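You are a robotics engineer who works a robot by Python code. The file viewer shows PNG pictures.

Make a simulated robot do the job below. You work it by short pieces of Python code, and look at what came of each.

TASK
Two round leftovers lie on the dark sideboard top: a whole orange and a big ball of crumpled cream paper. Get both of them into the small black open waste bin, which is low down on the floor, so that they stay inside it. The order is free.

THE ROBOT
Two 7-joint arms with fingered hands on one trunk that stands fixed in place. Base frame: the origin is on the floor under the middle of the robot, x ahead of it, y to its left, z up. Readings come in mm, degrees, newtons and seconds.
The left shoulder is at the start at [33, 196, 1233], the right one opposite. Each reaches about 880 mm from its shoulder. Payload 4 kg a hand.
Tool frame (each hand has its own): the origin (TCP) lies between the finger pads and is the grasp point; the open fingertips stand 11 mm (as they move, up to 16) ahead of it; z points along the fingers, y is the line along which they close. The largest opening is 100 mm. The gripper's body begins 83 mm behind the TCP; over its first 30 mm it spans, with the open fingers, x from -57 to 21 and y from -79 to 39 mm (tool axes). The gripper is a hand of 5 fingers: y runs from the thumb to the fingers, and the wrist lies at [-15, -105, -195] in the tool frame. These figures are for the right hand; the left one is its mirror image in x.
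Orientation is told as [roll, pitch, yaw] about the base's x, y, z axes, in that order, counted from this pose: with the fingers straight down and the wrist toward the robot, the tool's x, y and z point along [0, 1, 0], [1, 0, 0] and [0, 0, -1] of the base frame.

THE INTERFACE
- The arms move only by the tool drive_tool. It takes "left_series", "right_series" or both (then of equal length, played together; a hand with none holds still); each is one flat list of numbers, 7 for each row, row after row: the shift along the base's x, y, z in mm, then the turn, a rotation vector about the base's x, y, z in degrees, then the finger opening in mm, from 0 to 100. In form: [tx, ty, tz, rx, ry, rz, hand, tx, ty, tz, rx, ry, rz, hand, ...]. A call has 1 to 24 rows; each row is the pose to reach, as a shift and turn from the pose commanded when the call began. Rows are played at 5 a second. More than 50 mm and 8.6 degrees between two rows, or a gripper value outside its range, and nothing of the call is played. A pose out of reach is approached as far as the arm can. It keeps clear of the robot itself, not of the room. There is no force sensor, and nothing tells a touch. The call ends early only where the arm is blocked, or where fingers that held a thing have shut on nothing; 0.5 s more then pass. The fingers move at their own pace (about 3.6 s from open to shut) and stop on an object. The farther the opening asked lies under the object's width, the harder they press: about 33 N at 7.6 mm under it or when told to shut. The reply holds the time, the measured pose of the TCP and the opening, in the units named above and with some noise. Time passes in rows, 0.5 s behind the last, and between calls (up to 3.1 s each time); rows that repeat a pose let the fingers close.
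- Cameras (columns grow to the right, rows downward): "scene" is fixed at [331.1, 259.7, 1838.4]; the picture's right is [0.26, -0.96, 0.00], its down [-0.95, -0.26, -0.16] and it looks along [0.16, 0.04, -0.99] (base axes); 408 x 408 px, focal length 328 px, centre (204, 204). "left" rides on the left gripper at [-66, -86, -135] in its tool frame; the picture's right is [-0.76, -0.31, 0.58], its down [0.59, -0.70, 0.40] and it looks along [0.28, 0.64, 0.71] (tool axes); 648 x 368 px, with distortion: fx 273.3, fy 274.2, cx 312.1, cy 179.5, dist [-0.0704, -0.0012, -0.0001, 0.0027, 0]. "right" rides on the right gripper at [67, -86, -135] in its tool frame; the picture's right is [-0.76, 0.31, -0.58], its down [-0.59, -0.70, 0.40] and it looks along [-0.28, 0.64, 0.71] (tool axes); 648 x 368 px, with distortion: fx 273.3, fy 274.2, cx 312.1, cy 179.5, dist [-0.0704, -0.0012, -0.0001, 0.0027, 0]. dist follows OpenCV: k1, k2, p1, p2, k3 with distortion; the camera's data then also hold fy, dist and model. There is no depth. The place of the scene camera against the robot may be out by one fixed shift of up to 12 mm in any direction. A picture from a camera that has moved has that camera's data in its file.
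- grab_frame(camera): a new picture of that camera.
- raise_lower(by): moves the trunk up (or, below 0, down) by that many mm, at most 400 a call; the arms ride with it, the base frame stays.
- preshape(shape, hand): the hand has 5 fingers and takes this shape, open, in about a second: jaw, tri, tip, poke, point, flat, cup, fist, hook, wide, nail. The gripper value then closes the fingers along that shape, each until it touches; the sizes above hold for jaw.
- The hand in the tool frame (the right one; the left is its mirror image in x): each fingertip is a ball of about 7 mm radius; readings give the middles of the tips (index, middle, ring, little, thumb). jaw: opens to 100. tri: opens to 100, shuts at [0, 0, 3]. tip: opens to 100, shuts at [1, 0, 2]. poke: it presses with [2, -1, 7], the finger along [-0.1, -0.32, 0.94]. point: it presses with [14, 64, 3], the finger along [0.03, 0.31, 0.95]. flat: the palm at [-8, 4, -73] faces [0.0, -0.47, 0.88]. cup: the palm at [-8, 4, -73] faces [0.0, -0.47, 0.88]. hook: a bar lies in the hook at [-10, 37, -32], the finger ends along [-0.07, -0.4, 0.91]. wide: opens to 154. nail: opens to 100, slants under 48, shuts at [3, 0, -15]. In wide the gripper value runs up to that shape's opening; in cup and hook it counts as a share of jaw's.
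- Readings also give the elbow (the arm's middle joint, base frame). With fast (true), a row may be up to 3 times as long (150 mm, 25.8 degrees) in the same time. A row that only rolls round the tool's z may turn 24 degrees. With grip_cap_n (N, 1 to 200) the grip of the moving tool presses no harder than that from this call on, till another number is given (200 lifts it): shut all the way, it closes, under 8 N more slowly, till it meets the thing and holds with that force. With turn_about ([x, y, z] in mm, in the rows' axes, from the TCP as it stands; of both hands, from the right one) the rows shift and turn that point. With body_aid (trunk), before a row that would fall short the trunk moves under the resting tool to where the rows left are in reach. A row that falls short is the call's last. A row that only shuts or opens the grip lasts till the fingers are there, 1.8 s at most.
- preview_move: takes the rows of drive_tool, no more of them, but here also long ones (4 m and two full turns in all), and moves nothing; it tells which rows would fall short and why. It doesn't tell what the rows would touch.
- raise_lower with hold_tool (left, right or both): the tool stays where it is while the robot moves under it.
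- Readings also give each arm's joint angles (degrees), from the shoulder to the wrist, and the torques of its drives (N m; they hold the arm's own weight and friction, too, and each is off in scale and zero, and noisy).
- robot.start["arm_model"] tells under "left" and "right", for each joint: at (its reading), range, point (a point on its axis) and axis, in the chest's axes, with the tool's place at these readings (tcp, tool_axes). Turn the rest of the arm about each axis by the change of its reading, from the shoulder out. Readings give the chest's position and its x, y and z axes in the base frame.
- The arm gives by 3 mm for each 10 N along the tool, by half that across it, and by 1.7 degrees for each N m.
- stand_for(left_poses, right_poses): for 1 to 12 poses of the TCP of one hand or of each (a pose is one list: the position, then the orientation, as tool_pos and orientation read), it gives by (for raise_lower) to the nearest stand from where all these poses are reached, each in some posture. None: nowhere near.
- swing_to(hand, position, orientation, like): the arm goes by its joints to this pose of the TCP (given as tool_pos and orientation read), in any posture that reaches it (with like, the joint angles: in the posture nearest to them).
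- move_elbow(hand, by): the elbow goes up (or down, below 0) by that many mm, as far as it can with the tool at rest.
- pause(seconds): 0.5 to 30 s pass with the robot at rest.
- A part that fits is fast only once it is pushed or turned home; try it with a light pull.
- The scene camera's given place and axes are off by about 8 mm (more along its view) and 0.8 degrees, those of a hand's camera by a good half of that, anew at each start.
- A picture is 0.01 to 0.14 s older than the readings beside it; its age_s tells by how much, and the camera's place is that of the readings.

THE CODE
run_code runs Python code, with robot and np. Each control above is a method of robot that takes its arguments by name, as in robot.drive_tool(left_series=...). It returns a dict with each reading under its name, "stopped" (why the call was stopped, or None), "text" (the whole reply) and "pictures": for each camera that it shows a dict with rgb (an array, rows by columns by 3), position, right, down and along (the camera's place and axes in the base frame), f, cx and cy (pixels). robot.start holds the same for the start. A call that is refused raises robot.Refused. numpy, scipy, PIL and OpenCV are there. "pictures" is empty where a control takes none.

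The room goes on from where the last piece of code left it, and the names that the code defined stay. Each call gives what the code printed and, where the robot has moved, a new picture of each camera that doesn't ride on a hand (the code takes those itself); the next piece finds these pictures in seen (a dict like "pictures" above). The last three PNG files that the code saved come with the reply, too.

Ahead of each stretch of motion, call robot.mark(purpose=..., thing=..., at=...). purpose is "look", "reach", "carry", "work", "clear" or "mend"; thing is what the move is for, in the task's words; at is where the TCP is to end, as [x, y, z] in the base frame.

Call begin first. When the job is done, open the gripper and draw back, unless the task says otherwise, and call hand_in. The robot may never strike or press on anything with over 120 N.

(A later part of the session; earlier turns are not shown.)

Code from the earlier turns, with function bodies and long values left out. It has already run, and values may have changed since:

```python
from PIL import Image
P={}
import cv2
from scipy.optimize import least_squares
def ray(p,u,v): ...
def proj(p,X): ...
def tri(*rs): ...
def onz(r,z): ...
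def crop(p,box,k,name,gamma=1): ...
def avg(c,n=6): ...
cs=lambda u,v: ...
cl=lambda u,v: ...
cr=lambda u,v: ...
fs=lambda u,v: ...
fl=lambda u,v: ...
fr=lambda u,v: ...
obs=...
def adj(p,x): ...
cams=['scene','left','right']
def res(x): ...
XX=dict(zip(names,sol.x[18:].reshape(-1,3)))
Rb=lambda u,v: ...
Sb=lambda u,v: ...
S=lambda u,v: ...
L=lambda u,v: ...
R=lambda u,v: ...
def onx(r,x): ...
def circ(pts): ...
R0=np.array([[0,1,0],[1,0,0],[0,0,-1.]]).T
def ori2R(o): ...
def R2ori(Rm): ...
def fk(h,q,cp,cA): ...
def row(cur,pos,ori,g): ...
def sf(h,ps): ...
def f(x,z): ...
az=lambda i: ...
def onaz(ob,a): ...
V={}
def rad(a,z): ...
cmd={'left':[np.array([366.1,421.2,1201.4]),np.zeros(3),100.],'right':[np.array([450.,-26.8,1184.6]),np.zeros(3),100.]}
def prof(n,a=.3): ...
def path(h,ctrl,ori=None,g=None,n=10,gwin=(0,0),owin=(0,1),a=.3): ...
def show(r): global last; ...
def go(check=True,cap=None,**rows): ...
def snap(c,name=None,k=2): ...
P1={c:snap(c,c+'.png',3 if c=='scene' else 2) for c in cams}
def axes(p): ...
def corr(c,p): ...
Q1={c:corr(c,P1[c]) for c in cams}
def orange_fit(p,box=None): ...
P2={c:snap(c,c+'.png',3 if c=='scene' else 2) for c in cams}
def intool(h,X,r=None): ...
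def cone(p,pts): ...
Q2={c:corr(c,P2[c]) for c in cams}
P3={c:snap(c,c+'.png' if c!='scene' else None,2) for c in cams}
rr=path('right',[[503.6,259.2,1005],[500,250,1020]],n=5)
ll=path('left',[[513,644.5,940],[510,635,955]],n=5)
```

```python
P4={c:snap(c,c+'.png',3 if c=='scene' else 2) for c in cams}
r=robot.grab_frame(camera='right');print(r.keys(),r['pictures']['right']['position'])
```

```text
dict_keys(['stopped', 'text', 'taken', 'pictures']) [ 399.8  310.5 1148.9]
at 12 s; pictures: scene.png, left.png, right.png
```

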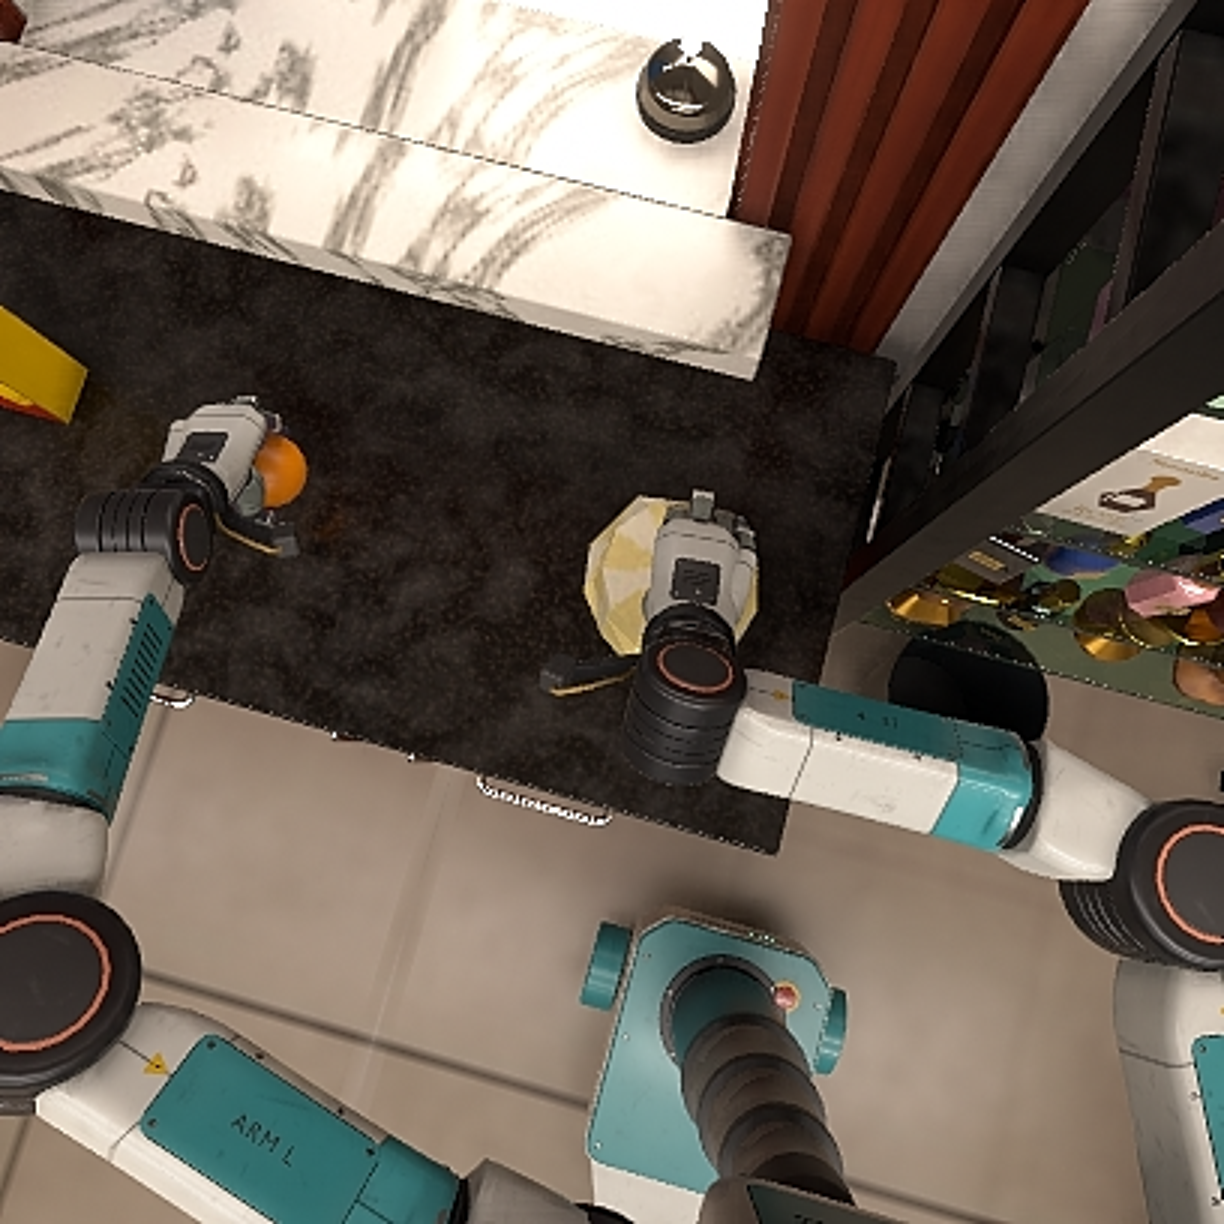

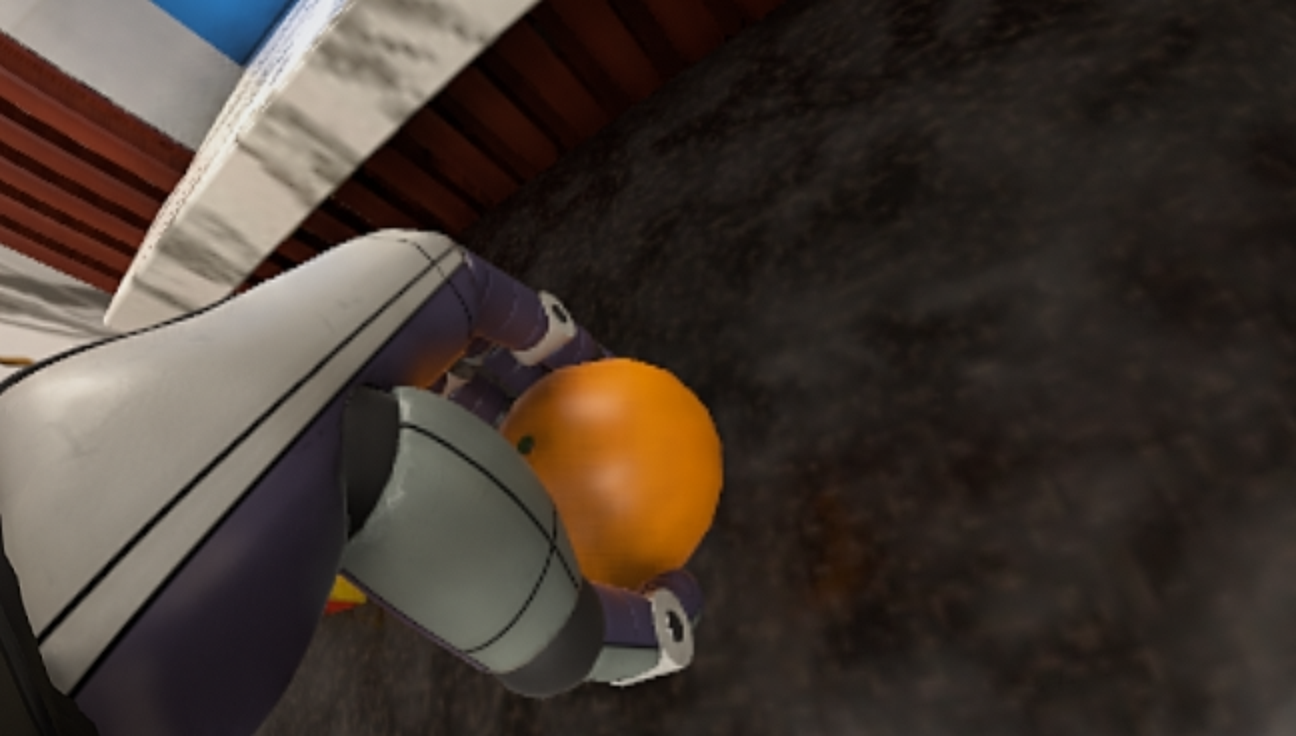

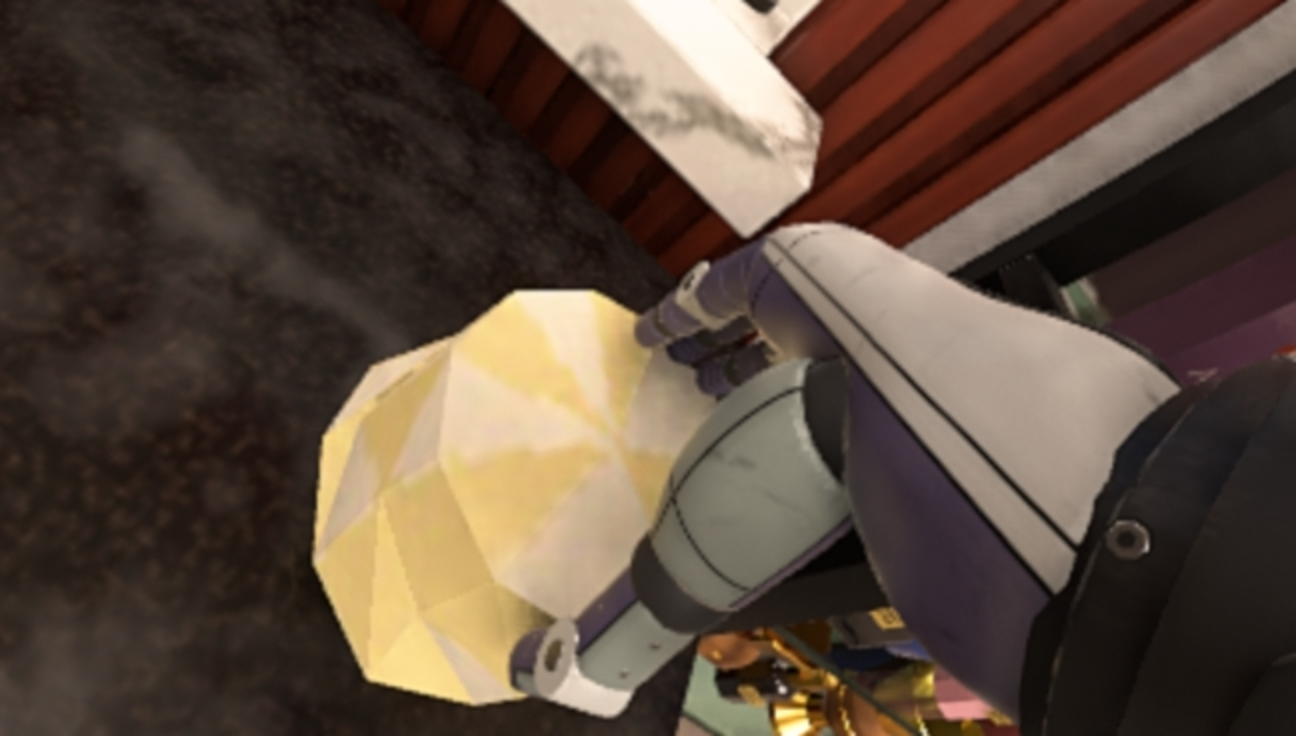

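```python
r=robot.pause(seconds=0.5);show(r)
crop(P4['right'],(140,130,400,368),5,'a.png',2)
crop(P3['right'],(170,100,440,368),5,'b.png',2)
crop(P1['right'],(150,150,370,368),5,'c.png',2.5)
```

```text
stopped: None t 12.2
left [510.3, 636.5, 954.3] [0.1, 0.0, 14.6] gap 59.7 elbow [135.3, 521.9, 1286.6] 
  q [-45.5, 107.8, 14.1, 71.1, 116.3, -24.9, -1.7] tau [10.44, 13.35, 8.41, -3.63, -0.06, 0.96, -0.11] 
  tips [[-6.1, 41.1, 4.1], [11.9, 38.2, 3.7], [26.7, 35.3, -0.1], [43.0, 36.4, -14.8], [0.2, -34.9, 2.7]]
right [499.9, 250.9, 1017.0] [0.1, -4.0, 5.0] gap 107.0 elbow [360.4, -90.4, 1195.6] 
  q [86.1, -12.5, -88.0, 79.0, 42.3, -88.9, 85.8] tau [16.76, -0.98, 6.94, 0.0, -0.38, 0.31, 0.12] 
  tips [[6.7, 54.3, -0.4], [-11.2, 61.5, 2.3], [-27.1, 47.1, -0.5], [-43.4, 47.9, -18.4], [0.0, -61.9, 1.6]]
chest [14.0, 1.2, 1233.5] [0.999, 0.0001, -0.0441] [-431.0, 316.0]
at 12 s; pictures: scene, a.png, b.png, c.png
```

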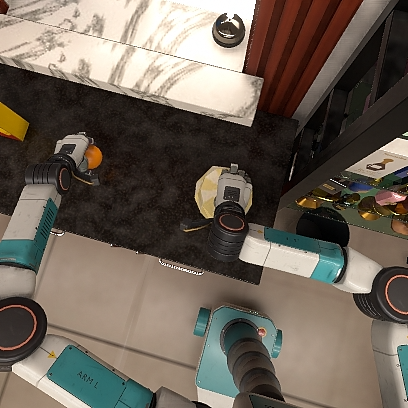

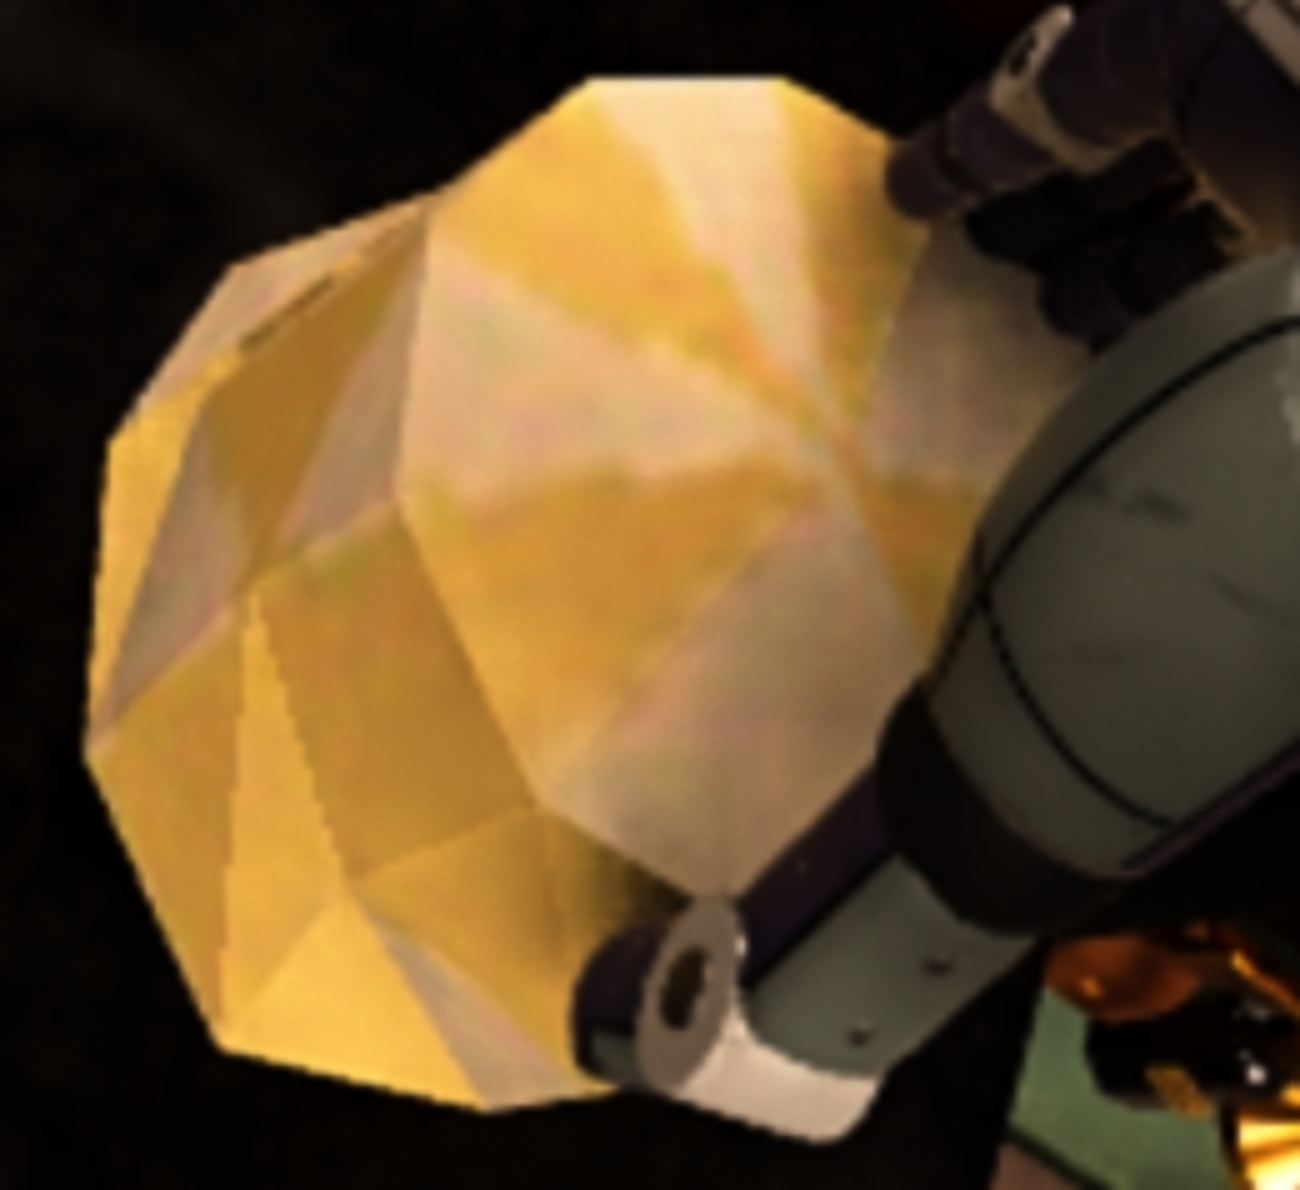

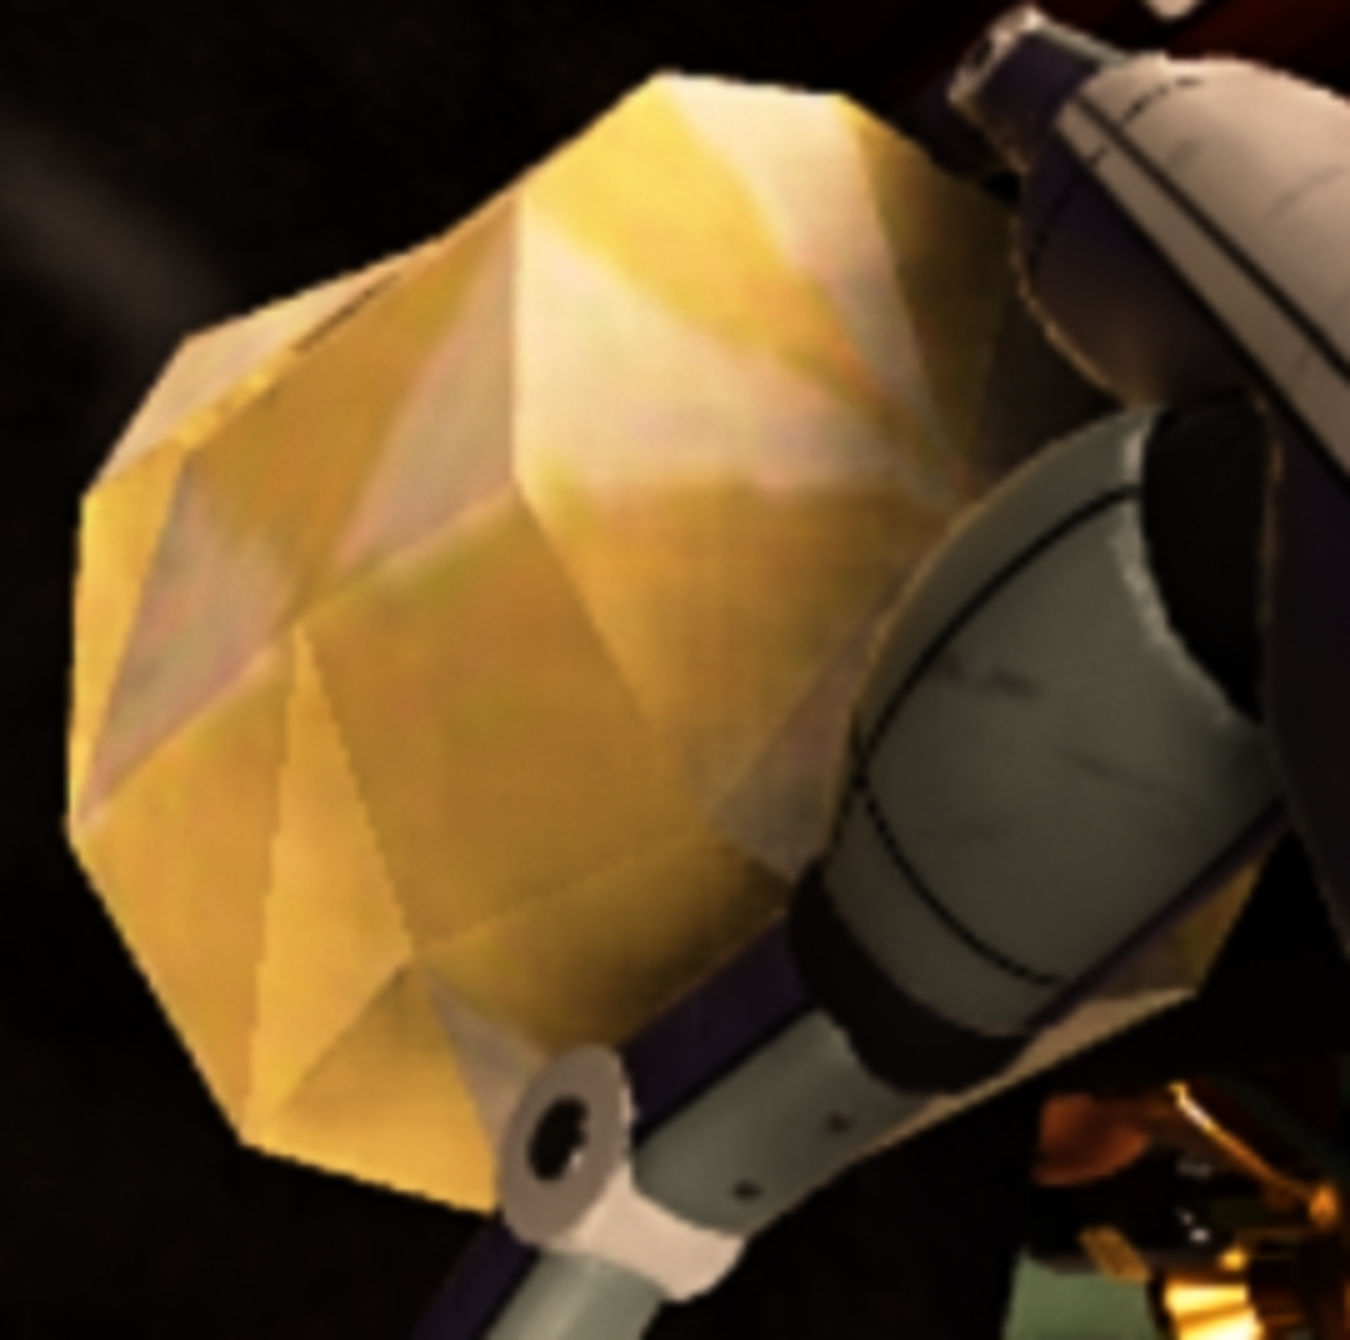

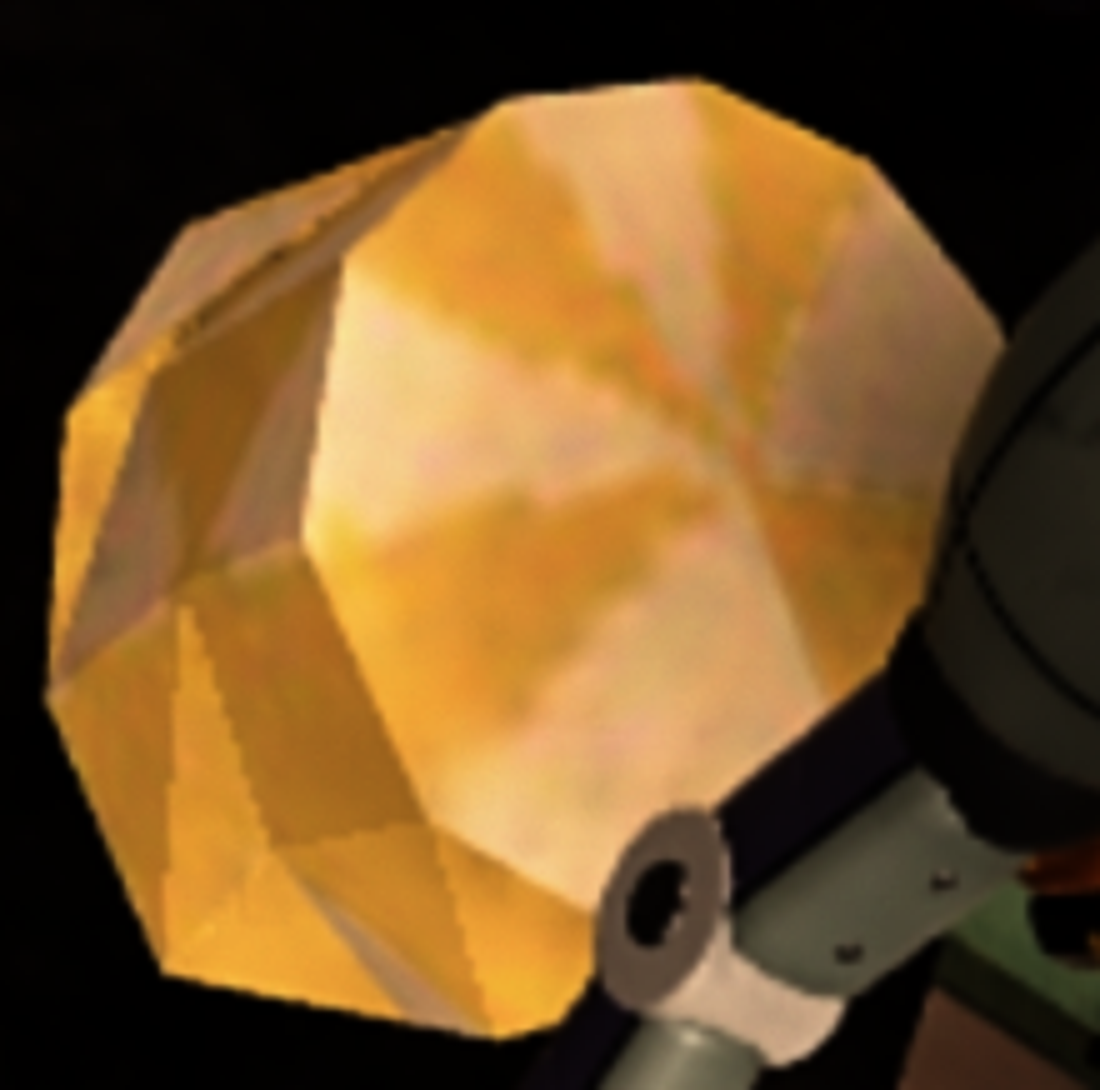

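```python
PP={0:P,1:P1,2:P2,3:P3,4:P4}
def ob(st,c,x0,y0,k): return lambda u,v:(st,c,(u+.5)/k-.5+x0,(v+.5)/k-.5+y0)
a4=ob(4,'right',140,130,5);a3=ob(3,'right',170,100,5);a1=ob(1,'right',150,150,5)
O2={n:[(0,)+o for o in obs[n]] for n in obs}
O2['u10']=[(0,)+cs(110,490),(0,)+cl(280,1000)];O2['t9']=[(0,)+cl(435,880)];O2['t10']=[(0,)+cl(245,915)]
for fn,d in ((a1,dict(c=(735,458),s11=(503,100),s1=(700,78),s2=(868,158),s10=(345,257),s9=(303,535),s8=(432,820),t8=(278,850),t9=(182,585),t10=(160,358),t7=(495,1040),u8=(163,972),u9=(48,700),u10=(66,415),u11=(188,226))),
 (a3,dict(c=(965,485),s11=(662,72),s1=(842,96),s10=(522,195),s9=(517,485),s8=(715,830),t8=(415,955),t9=(300,612),t10=(188,447),u8=(243,1140),u9=(66,830),u10=(85,497),u11=(187,340))),
 (a4,dict(c=(840,455),s11=(590,78),s1=(782,77),s10=(430,205),s9=(400,495),s8=(540,803),t8=(350,885),t9=(253,580),t10=(212,385),u8=(220,1048),u9=(86,755),u10=(108,443),u11=(232,268),u7=(488,1112)))):
    for n in d: O2[n].append(fn(*d[n]))
for st,d in {1:dict(marb2=(810,214),marb3=(830,133)),2:dict(marb=(812,208),marb2=(888,150),marb3=(882,88)),4:dict(marb=(745,238),marb2=(813,187),marb3=(822,120))}.items():
    for n in d: O2[n].append((st,)+fr(*d[n]))
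O2['stem']=[(0,)+fs(264,466),(1,)+fl(712,515),(2,)+fl(518,420)]
N2=list(O2);isball={n:(n=='c' or (n[0] in 'stu' and n[1:].isdigit())) for n in N2}
Xi=dict(XX);Xi.update(t9=V['t9'],t10=V['t10'],u10=V['u10'],stem=np.array([510,647,950.]))
def mount(p,x):
    A=axes(p);q=dict(p);q['position']=p['position']+A@x[:3]
    q['right'],q['down'],q['along']=(A@cv2.Rodrigues(np.radians(x[3:6]))[0]).T;return q
cb=np.array([510,255,880.])
def bp(X,y): return (X-cb)@cv2.Rodrigues(np.radians(y[3:]))[0].T+cb+y[:3]
G={}
for i,n in enumerate(N2):
    for st,c,u,v in O2[n]: G.setdefault((st,c),[]).append((i,u,v,isball[n]))
G={k:np.array(v,float) for k,v in G.items()}
si=[N2.index('s%d'%i) for i in range(1,12)]
def res2(x):
    X=x[30:].reshape(-1,3);r=[]
    for (st,c),g in G.items():
        Y=X[g[:,0].astype(int)].copy();b=g[:,3]>0
        if st in(3,4): Y[b]=bp(Y[b],x[18+6*(st-3):24+6*(st-3)])
        k=cams.index(c);r.append(((proj(mount(PP[st][c],x[6*k:6*k+6]),Y)-g[:,1:3])/.5).ravel())
    r.append(x[:30]/np.array([7,7,12,.5,.5,.5]+[3,3,5,.3,.3,.3]*2+[20,20,20,10,10,10]+[20,20,.3,.3,.3,10]))
    r.append([(X[N2.index('corner'),2]-X[N2.index('far'),2]),(X[N2.index('bin'),2]-290)/20]);r.append((X[si,2]-X[si,2].mean())/1)
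    return np.concatenate(r)
so=least_squares(res2,np.r_[np.zeros(30),np.ravel([Xi[n] for n in N2])],loss='soft_l1',max_nfev=60)
np.set_printoptions(precision=2);print(so.x[:30].reshape(5,6),so.cost);np.set_printoptions(precision=1)
MT={c:so.x[6*k:6*k+6] for k,c in enumerate(cams)}
X2=dict(zip(N2,so.x[30:].reshape(-1,3)));C2=np.mean([X2['s%d'%i] for i in range(1,12)],0);print('C',C2)
def pol(X): d=X-C2;return 'r %.1f az %.0f dz %.1f'%(np.hypot(*d[:2]),np.degrees(np.arctan2(d[1],d[0])),d[2])
for n in N2: print(n,X2[n],pol(X2[n]))
def unbp(X,y): return (X-cb-y[:3])@cv2.Rodrigues(np.radians(y[3:]))[0]+cb
t3=np.array([[7.0, 80.3, -18.8], [-10.9, 81.6, -14.0], [-27.4, 82.3, -16.5], [-44.0, 70.3, -35.6], [-0.8, -82.8, -13.0]])@ori2R([.2,-4.2,5]).T+[503.5,259.8,980.3]
t4=np.array(last['right_fingertips'])@ori2R(last['right_orientation']).T+last['right_tool_pos']
print([pol(x) for x in unbp(t3,so.x[18:24])]);print([pol(x) for x in unbp(t4,so.x[24:30])])
```

```text
[[  7.72  -7.44   7.05  -0.97  -0.62   0.02]
 [  0.31  -0.24   4.85  -0.12  -0.36  -0.56]
 [  0.2    1.14 -10.52  -0.6   -0.07  -0.07]
 [  7.03   2.69  -4.58   0.93   1.59  -0.63]
 [ -1.59  -0.34  -0.17  -0.08  -0.26  -0.51]] 115.49720477091094
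C [ 504.2  255.3 1020.6]
c [ 504.3  255.8 1021.7] r 0.5 az 74 dz 1.0
s1 [ 553.   291.6 1021.4] r 60.9 az 37 dz 0.8
s2 [ 566.2  258.7 1020.4] r 62.1 az 3 dz -0.3
s3 [ 557.6  224.2 1020.8] r 61.8 az -30 dz 0.1
s4 [ 533.2  201.4 1020.8] r 61.3 az -62 dz 0.2
s5 [ 498.7  194.1 1020.6] r 61.4 az -95 dz -0.0
s6 [ 466.2  207.7 1019.7] r 60.9 az -129 dz -0.9
s7 [ 446.8  233.7 1020.8] r 61.3 az -159 dz 0.1
s8 [ 443.7  269.2 1022.4] r 62.0 az 167 dz 1.7
s9 [ 461.6  299.1 1019.9] r 61.1 az 134 dz -0.8
s10 [ 492.2  315.9 1020. ] r 61.8 az 101 dz -0.6
s11 [ 526.5  312.9 1020.4] r 61.8 az 69 dz -0.2
t6 [455.4 196.6 950.3] r 76.3 az -130 dz -70.4
t7 [433.4 231.6 979. ] r 74.7 az -161 dz -41.6
t8 [439.2 271.3 976. ] r 66.9 az 166 dz -44.7
u4 [550.1 181.6 921.3] r 86.9 az -58 dz -99.3
u5 [503.4 173.4 941.4] r 82.0 az -91 dz -79.3
u6 [459.5 185.5 927.5] r 82.9 az -123 dz -93.2
u7 [434.9 223.2 926.8] r 76.4 az -155 dz -93.9
u8 [421.7 267.9 944. ] r 83.5 az 171 dz -76.6
u9 [445.5 304.6 927. ] r 76.6 az 140 dz -93.7
u10 [481.  331.9 934. ] r 80.0 az 107 dz -86.7
u11 [531.5 340.2 909.4] r 89.2 az 72 dz -111.2
corner [294.8  92.1 883.1] r 265.5 az -142 dz -137.5
far [800.   93.6 883.2] r 337.2 az -29 dz -137.4
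marb [ 687.5  232.2 1014. ] r 184.8 az -7 dz -6.6
marb2 [ 694.7  230.4 1060. ] r 192.2 az -7 dz 39.3
marb3 [ 799.5  235.2 1062. ] r 296.0 az -4 dz 41.4
bin [ 571.  -234.4  292.3] r 494.3 az -82 dz -728.3
t9 [458.3 303.9 984.4] r 66.8 az 133 dz -36.2
t10 [499.  326.3 932.9] r 71.2 az 94 dz -87.8
stem [512.4 649.3 949.3] r 394.1 az 89 dz -71.4
['r 68.8 az 15 dz -9.7', 'r 69.8 az 1 dz -14.0', 'r 73.6 az -12 dz -11.2', 'r 68.4 az -29 dz 6.8', 'r 94.0 az -177 dz -31.5']
['r 51.8 az 8 dz 0.5', 'r 61.1 az -9 dz -1.8', 'r 54.4 az -30 dz 0.0', 'r 64.9 az -42 dz 17.9', 'r 64.2 az -171 dz -9.1']
at 12 s; pictures: none, as the robot has not moved
```

```python
def report(x):
    X=x[30:].reshape(-1,3)
    for (st,c),g in G.items():
        Y=X[g[:,0].astype(int)].copy();b=g[:,3]>0
        if st in(3,4): Y[b]=bp(Y[b],x[18+6*(st-3):24+6*(st-3)])
        k=cams.index(c);e=proj(mount(PP[st][c],x[6*k:6*k+6]),Y)-g[:,1:3]
        print(st,c,[(N2[int(i)],ee.round(1).tolist()) for i,ee in zip(g[:,0],e) if np.hypot(*ee)>1.3])
report(so.x)
O2['t10']=O2['t10'][1:]
O2['u11']=O2['u11'][1:]
G={}
for i,n in enumerate(N2):
    for st,c,u,v in O2[n]: G.setdefault((st,c),[]).append((i,u,v,isball[n]))
G={k:np.array(v,float) for k,v in G.items()}
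def res3(x):
    e=(proj(mount(P4['right'],x[12:18]),t4[[0,2]])-np.array([a4(925,180)[2:],a4(1072,297)[2:]])).ravel()/2
    return np.r_[res2(x),(x[20]-1)/.5,e]
so=least_squares(res3,so.x,loss='cauchy',max_nfev=80,x_scale='jac')
np.set_printoptions(precision=2);print(so.x[:30].reshape(5,6),so.cost);np.set_printoptions(precision=1)
report(so.x)
MT={c:so.x[6*k:6*k+6] for k,c in enumerate(cams)}
X2=dict(zip(N2,so.x[30:].reshape(-1,3)));C2=np.mean([X2['s%d'%i] for i in range(1,12)],0);print('C',C2)
for n in N2: print(n,X2[n],pol(X2[n]))
print([pol(x) for x in unbp(t3,so.x[18:24])]);print([pol(x) for x in unbp(t4,so.x[24:30])])
```

```text
0 scene []
0 left [('t6', [-4.1, -1.4]), ('u8', [-0.4, -1.9]), ('u11', [0.6, 1.5]), ('marb2', [-0.5, -2.4])]
0 right [('t6', [-0.1, 2.2])]
1 right []
3 right [('c', [-3.8, -1.0]), ('s8', [-1.4, -0.1]), ('u8', [-0.5, 2.7])]
4 right [('c', [1.4, -0.7]), ('s10', [0.2, 1.9])]
2 right []
1 left []
2 left []
[[13.13 -6.74  7.59 -0.97 -0.91 -0.04]
 [-0.13 -0.08  5.44 -0.05 -0.07 -0.46]
 [ 0.09  2.91 -9.41 -0.54 -0.05 -0.04]
 [ 7.39  2.53 -4.87  0.83  1.38 -0.84]
 [-0.5   0.22 -0.07  0.02 -0.66 -0.33]] 69.95183283734637
0 scene [('far', [2.4, 0.1])]
0 left [('c', [0.2, 1.8]), ('s2', [-0.8, 1.1]), ('t6', [-6.8, -0.2]), ('u8', [-0.2, -2.3]), ('u11', [0.2, 1.9]), ('marb2', [-1.0, -2.0])]
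0 right [('c', [0.0, 1.5]), ('t6', [-0.0, 1.5])]
1 right [('u8', [0.5, 2.5])]
3 right [('c', [-5.7, -0.4]), ('s8', [-3.2, 0.1]), ('u8', [-0.2, 4.1])]
4 right [('s1', [0.8, -1.7]), ('s10', [0.1, 1.7]), ('s11', [0.2, -1.4]), ('u9', [0.1, -1.5]), ('marb', [1.3, 1.1])]
2 right [('marb3', [-0.1, -1.8])]
1 left []
2 left []
C [ 503.8  254.  1019.5]
c [ 504.3  254.7 1019.2] r 0.9 az 52 dz -0.4
s1 [ 552.7  290.4 1020.4] r 61.0 az 37 dz 0.8
s2 [ 565.8  257.5 1019. ] r 62.1 az 3 dz -0.5
s3 [ 557.2  222.9 1019.8] r 61.8 az -30 dz 0.2
s4 [ 532.7  200.1 1019.6] r 61.2 az -62 dz 0.1
s5 [ 498.2  192.7 1019.7] r 61.5 az -95 dz 0.1
s6 [ 465.9  206.2 1018.9] r 61.0 az -128 dz -0.7
s7 [ 446.4  232.3 1019.6] r 61.3 az -159 dz 0.1
s8 [ 443.6  267.9 1020.3] r 61.7 az 167 dz 0.8
s9 [ 461.   297.9 1019.1] r 61.2 az 134 dz -0.4
s10 [ 491.7  314.5 1019.1] r 61.7 az 101 dz -0.4
s11 [ 526.1  311.7 1019.5] r 61.8 az 69 dz -0.1
t6 [456.7 197.2 946.1] r 73.8 az -130 dz -73.4
t7 [433.2 230.  976.8] r 74.5 az -161 dz -42.7
t8 [438.7 270.3 975.9] r 67.0 az 166 dz -43.6
u4 [550.3 180.7 919.4] r 86.8 az -58 dz -100.1
u5 [503.4 172.4 939.6] r 81.6 az -90 dz -79.9
u6 [459.5 184.6 925.7] r 82.4 az -123 dz -93.9
u7 [434.2 221.7 925.6] r 76.7 az -155 dz -94.0
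u8 [420.1 266.8 946.4] r 84.7 az 171 dz -73.1
u9 [445.3 303.4 925.8] r 76.6 az 140 dz -93.8
u10 [480.7 330.6 932.6] r 80.0 az 107 dz -87.0
u11 [533.6 339.4 903.5] r 90.4 az 71 dz -116.1
corner [294.3  91.3 877.9] r 265.3 az -142 dz -141.6
far [803.4  87.7 877.9] r 342.7 az -29 dz -141.6
marb [ 686.8  230.7 1013.2] r 184.5 az -7 dz -6.3
marb2 [ 694.1  229.4 1059. ] r 191.9 az -7 dz 39.5
marb3 [ 798.9  234.4 1061.3] r 295.8 az -4 dz 41.8
bin [ 571.3 -234.4  290.4] r 493.1 az -82 dz -729.2
t9 [457.6 302.6 984. ] r 67.0 az 133 dz -35.5
t10 [498.8 325.1 931. ] r 71.3 az 94 dz -88.6
stem [512.4 649.  949.1] r 395.1 az 89 dz -70.5
['r 69.6 az 17 dz -8.5', 'r 70.4 az 2 dz -12.9', 'r 73.8 az -11 dz -10.1', 'r 68.3 az -28 dz 8.0', 'r 93.5 az -177 dz -29.8']
['r 52.3 az 9 dz 1.2', 'r 61.2 az -8 dz -1.1', 'r 54.2 az -29 dz 0.8', 'r 64.6 az -41 dz 18.7', 'r 63.8 az -172 dz -7.6']
at 12 s; pictures: none, as the robot has not moved
```

```python
def edges(p,box,k):
    a=np.array(Image.fromarray(p['rgb']).crop(box).resize(((box[2]-box[0])*k,(box[3]-box[1])*k),Image.BICUBIC).convert('L'));return a
b=(170,90,450,368)
A_=edges(P2['right'],b,4);B_=edges(P3['right'],b,4)
Image.fromarray(np.dstack([A_,B_,B_])).save('a.png')
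b=(185,150,265,235)
ims=[np.dstack([edges(P['scene'],b,7),edges(p['scene'],b,7),edges(p['scene'],b,7)]) for p in (P2,P3,P4)]
Image.fromarray(np.hstack(ims)).save('b.png')
crop(P2['right'],(170,100,440,368),5,'c.png',2)
```

```text
at 12 s; pictures: a.png, b.png, c.png
```

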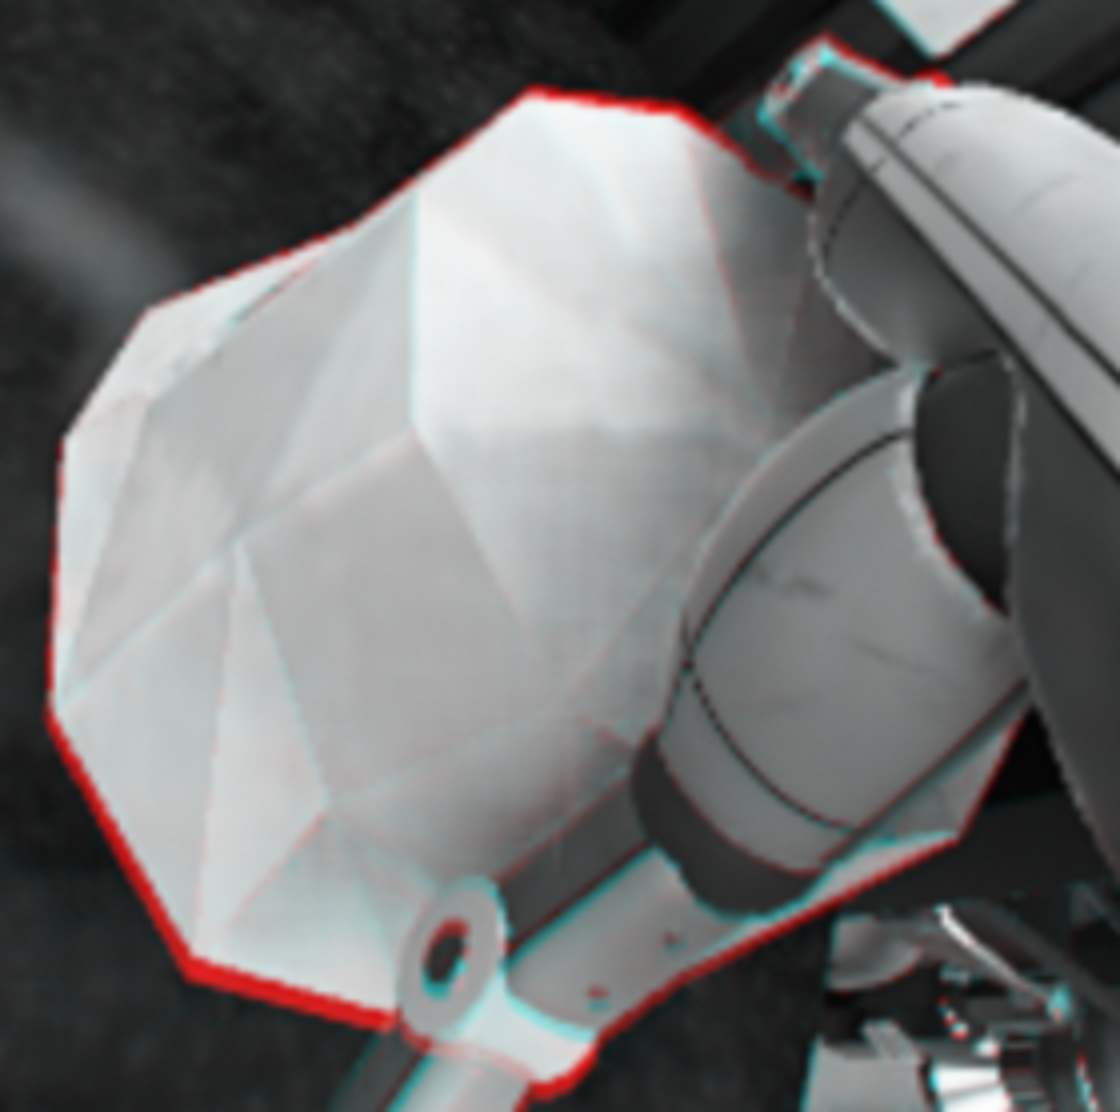

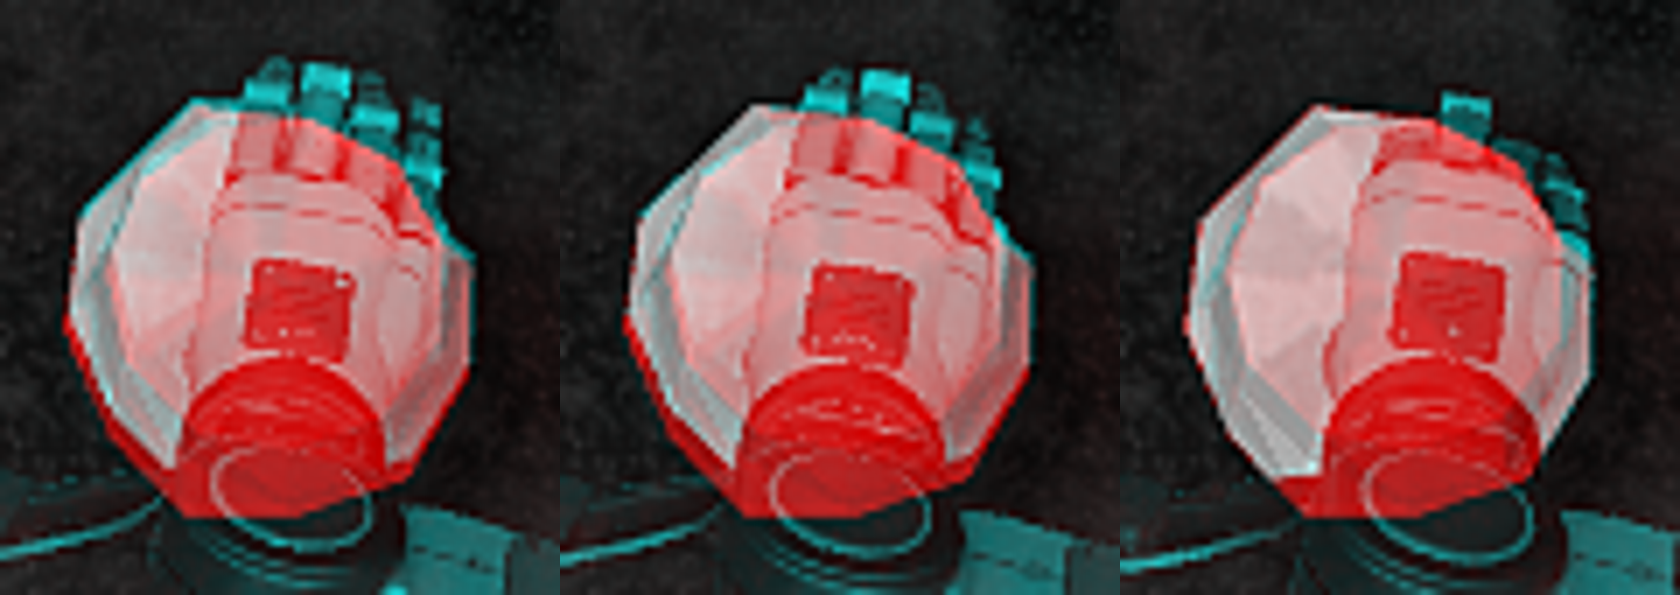

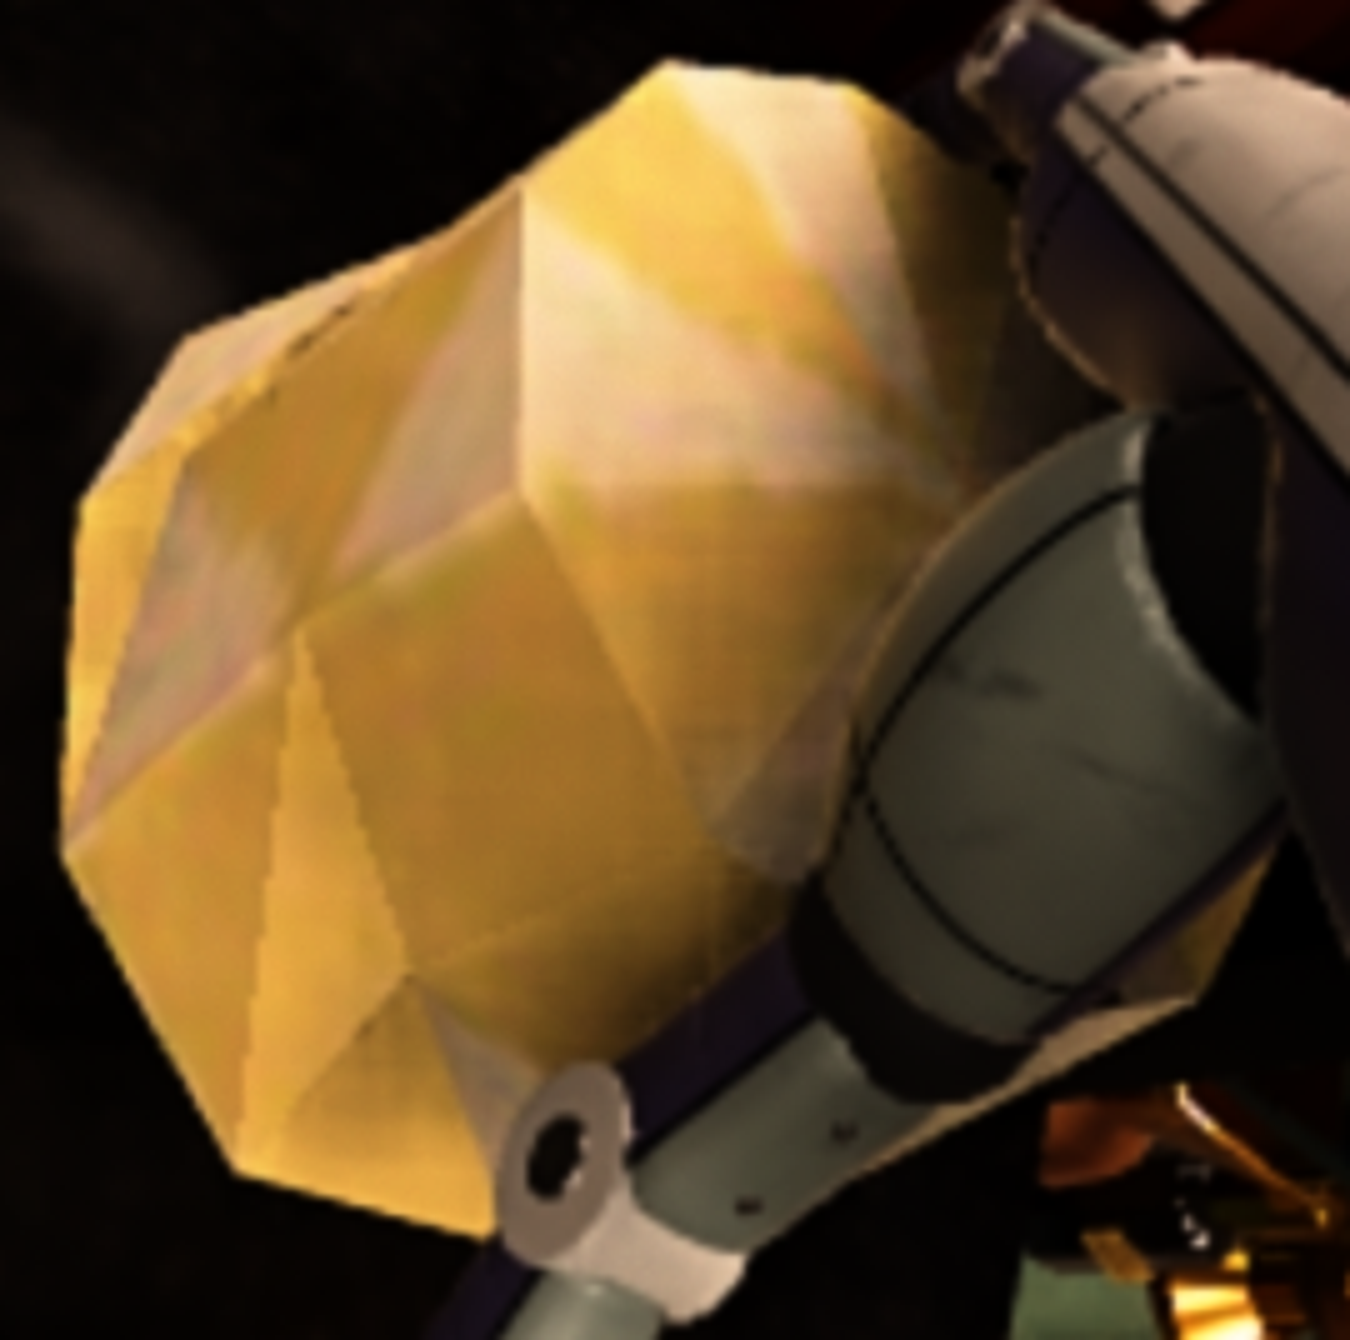

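```python
a2=ob(2,'right',170,100,5)
D2={n:a2(*v) for n,v in dict(c=(965,480),s11=(668,61),s1=(850,83),s10=(524,187),s9=(523,492),s8=(715,845),t8=(410,975),t9=(300,625),t10=(188,447),u8=(235,1170),u9=(61,850),u10=(81,500),u11=(187,338)).items()}
Dst={2:D2,3:{n:o for n in O2 for o in O2[n] if o[0]==3 and isball[n]},4:{n:o for n in O2 for o in O2[n] if o[0]==4 and isball[n]}}
O3={n:[o for o in O2[n] if not(isball[n] and o[0]>1)] for n in O2}
O3['t10']=[(0,)+cl(245,915)]+O3['t10'];O3['u11']=[(0,)+cs(135,325)]+O3['u11'];O3['t6']=[O3['t6'][0],O3['t6'][2]];O3['u6'].append((0,)+cl(1090,603))
G={}
for i,n in enumerate(N2):
    for st,c,u,v in O3[n]: G.setdefault((st,c),[]).append((i,u,v,isball[n]))
G={k:np.array(v,float) for k,v in G.items()}
tl0=np.array([[-6,56,0],[0,-58,3]])@R0.T+[366.1,421.2,1201.4];tr0=np.array([[6,56,0],[0,-58,3]])@R0.T+[450.1,-26.8,1184.7]
def res3(x):
    e1=(proj(mount(P['right'],x[12:18]),tr0)-np.array([fr(656,327)[1:],fr(543,640)[1:]])).ravel()/2
    e2=(proj(mount(P['left'],x[6:12]),tl0)-np.array([fl(591,341)[1:],fl(709,686)[1:]])).ravel()/2
    return np.r_[res2(x),e1,e2]
x0=so.x.copy();x0[18:30]=0
so=least_squares(res3,x0,loss='soft_l1',max_nfev=80,x_scale='jac')
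np.set_printoptions(precision=2);print(so.x[:18].reshape(3,6),so.cost);np.set_printoptions(precision=1)
report(so.x)
MT={c:so.x[6*k:6*k+6] for k,c in enumerate(cams)}
X2=dict(zip(N2,so.x[30:].reshape(-1,3)));C2=np.mean([X2['s%d'%i] for i in range(1,12)],0);print('C',C2)
for n in N2: print(n,X2[n],pol(X2[n]))
print([pol(x) for x in t3]);print([pol(x) for x in t4])
for n in D2:
    print(n,[ (onz(ray(mount(PP[st]['right'],MT['right']),*Dst[st][n][2:]),X2[n][2])-X2[n])[:2] for st in (2,3,4)])
```

```text
[[12.76 -9.55  9.41 -0.97 -0.82 -0.05]
 [ 0.3  -2.36  7.61 -0.18 -0.22 -0.45]
 [ 0.65  1.46 -5.59 -0.51 -0.17  0.  ]] 49.900257511237385
0 scene []
0 left [('marb2', [-0.6, -1.9])]
0 right []
1 right []
2 right []
4 right [('marb', [1.1, 0.9])]
1 left []
2 left []
C [ 507.1  254.1 1018. ]
c [ 507.8  255.1 1019. ] r 1.2 az 57 dz 1.0
s1 [ 556.2  290.7 1018.9] r 61.2 az 37 dz 0.9
s2 [ 569.2  257.7 1017.5] r 62.2 az 3 dz -0.5
s3 [ 560.6  223.  1018.2] r 61.8 az -30 dz 0.2
s4 [ 536.2  200.1 1018.3] r 61.3 az -62 dz 0.3
s5 [ 501.6  192.8 1018.1] r 61.5 az -95 dz 0.1
s6 [ 469.2  206.3 1017.2] r 61.0 az -128 dz -0.8
s7 [ 449.7  232.4 1018.1] r 61.4 az -159 dz 0.1
s8 [ 447.2  267.8 1018. ] r 61.5 az 167 dz 0.0
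s9 [ 464.4  298.  1017.8] r 61.3 az 134 dz -0.2
s10 [ 494.8  314.4 1018.1] r 61.6 az 102 dz 0.1
s11 [ 529.6  311.8 1017.7] r 61.9 az 69 dz -0.3
t6 [459.4 195.5 952.3] r 75.6 az -129 dz -65.7
t7 [436.9 229.8 974.1] r 74.3 az -161 dz -43.9
t8 [442.9 269.8 970.6] r 66.1 az 166 dz -47.4
u4 [553.2 180.7 918.8] r 86.6 az -58 dz -99.2
u5 [506.4 172.3 938.9] r 81.8 az -91 dz -79.0
u6 [462.6 184.3 925.6] r 82.8 az -123 dz -92.4
u7 [437.4 222.1 923.7] r 76.8 az -155 dz -94.3
u8 [425.3 265.5 931.5] r 82.6 az 172 dz -86.5
u9 [449.2 303.5 921. ] r 76.1 az 140 dz -97.0
u10 [484.5 330.7 929.7] r 79.8 az 106 dz -88.3
u11 [528.5 338.3 920.5] r 86.8 az 76 dz -97.4
corner [298.1  91.2 880.1] r 265.0 az -142 dz -137.9
far [802.8  91.9 880.2] r 337.2 az -29 dz -137.8
marb [ 690.6  231.2 1011.2] r 184.9 az -7 dz -6.8
marb2 [ 697.7  229.3 1056.7] r 192.2 az -7 dz 38.7
marb3 [ 803.   234.  1058.7] r 296.5 az -4 dz 40.7
bin [ 573.8 -232.3  292.8] r 491.0 az -82 dz -725.2
t9 [461.1 302.6 981.4] r 66.8 az 134 dz -36.6
t10 [500.  325.2 934.8] r 71.5 az 96 dz -83.2
stem [515.3 649.2 948.3] r 395.2 az 89 dz -69.7
['r 76.7 az 15 dz -13.0', 'r 77.4 az 1 dz -17.8', 'r 80.7 az -10 dz -15.3', 'r 74.8 az -26 dz 2.8', 'r 86.8 az -178 dz -30.8']
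['r 46.8 az 10 dz 3.2', 'r 55.7 az -9 dz 1.0', 'r 49.4 az -32 dz 2.7', 'r 60.3 az -45 dz 20.6', 'r 69.2 az -173 dz -6.9']
c [array([ 6.2, -0.1]), array([6.5, 0.4]), array([-4. ,  0.4])]
s11 [array([ 6.6, -0.8]), array([5.6, 0.4]), array([-2.5, -0.5])]
s1 [array([ 3.8, -0.2]), array([1.9, 1. ]), array([-3.5, -0.5])]
s10 [array([ 7.5, -0. ]), array([7.3, 1.1]), array([-1. ,  1.1])]
s9 [array([ 8.4, -0.4]), array([9. , 1.7]), array([-1.5, -0.1])]
s8 [array([ 9.3, -0.2]), array([10.6,  1.3]), array([-2. ,  0.7])]
t8 [array([7.6, 0.6]), array([9.8, 2.4]), array([-1.8,  0.4])]
t9 [array([ 8.2, -0.1]), array([9.7, 2.2]), array([-0.6,  0.2])]
t10 [array([ 5.7, -0.1]), array([6.4, 1.6]), array([-0.3,  0. ])]
u8 [array([ 8.4, -0.2]), array([11.9,  2.2]), array([-1.2, -0.4])]
u9 [array([6.5, 0.2]), array([9.2, 2.9]), array([-1.4, -0. ])]
u10 [array([7.3, 0.5]), array([8.6, 2.2]), array([-0.5,  0.6])]
u11 [array([ 1.2, -0.9]), array([2. , 0.7]), array([-1.8, -0.5])]
at 12 s; pictures: none, as the robot has not moved
```

```python
crop(P['scene'],(335,195,408,305),10,'a.png',.8)
crop(P['scene'],(60,170,150,300),9,'b.png',.8)
def toolray(h,p,u,v,T,o):
    oo,d=ray(p,u,v);Rm=ori2R(o);oo=Rm.T@(oo-T);d=Rm.T@d
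    if h=='left': oo[0]*=-1;d[0]*=-1
    return oo,d
TL0=np.array([366.1,421.2,1201.4]);TR0=np.array([450.1,-26.8,1184.7]);z3=[0,0,0]
M0={c:mount(P[c],MT[c]) for c in cams}
rs=[toolray('right',M0['right'],*fr(550,632)[1:],TR0,z3),toolray('left',M0['left'],*fl(692,684)[1:],TL0,z3),toolray('right',M0['scene'],*fs(1063,802)[1:],TR0,z3),toolray('left',M0['scene'],*fs(361,743)[1:],TL0,z3)]
print(tri(*rs))
for st,T,o,uv in ((1,[509.1,260.4,1040.8],[-.1,.1,5],a1(658,902)[2:]),(2,[504.9,259.6,979.0],[.3,-4.1,5],a2(557,1155)[2:]),(3,[503.5,259.8,980.3],[.2,-4.2,5],a3(560,1137)[2:]),(4,last['right_tool_pos'],last['right_orientation'],a4(683,990)[2:])):
    rr_=toolray('right',mount(PP[st]['right'],MT['right']),*uv,np.array(T),o);print(st,[onx(rr_,x) for x in (8,12,16,20)])
crop(P1['right'],(230,80,470,368),4,'c.png',.6)
```

```text
(array([  5.4, -57.4, -10.6]), [1.0, 2.2, 0.8, 2.8])
1 [array([  8. , -67.2, -25.8]), array([ 12. , -68.7, -33.4]), array([ 16. , -70.3, -41.1]), array([ 20. , -71.8, -48.7])]
2 [array([  8. , -68.6, -26.3]), array([ 12. , -70.1, -33.9]), array([ 16. , -71.6, -41.5]), array([ 20. , -73.1, -49.1])]
3 [array([  8. , -65.4, -22.9]), array([ 12. , -67. , -30.6]), array([ 16. , -68.6, -38.3]), array([ 20. , -70.3, -46. ])]
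4 [array([  8. , -65.1, -20.8]), array([ 12. , -66.7, -28.8]), array([ 16. , -68.3, -36.8]), array([ 20. , -69.9, -44.8])]
at 12 s; pictures: a.png, b.png, c.png
```

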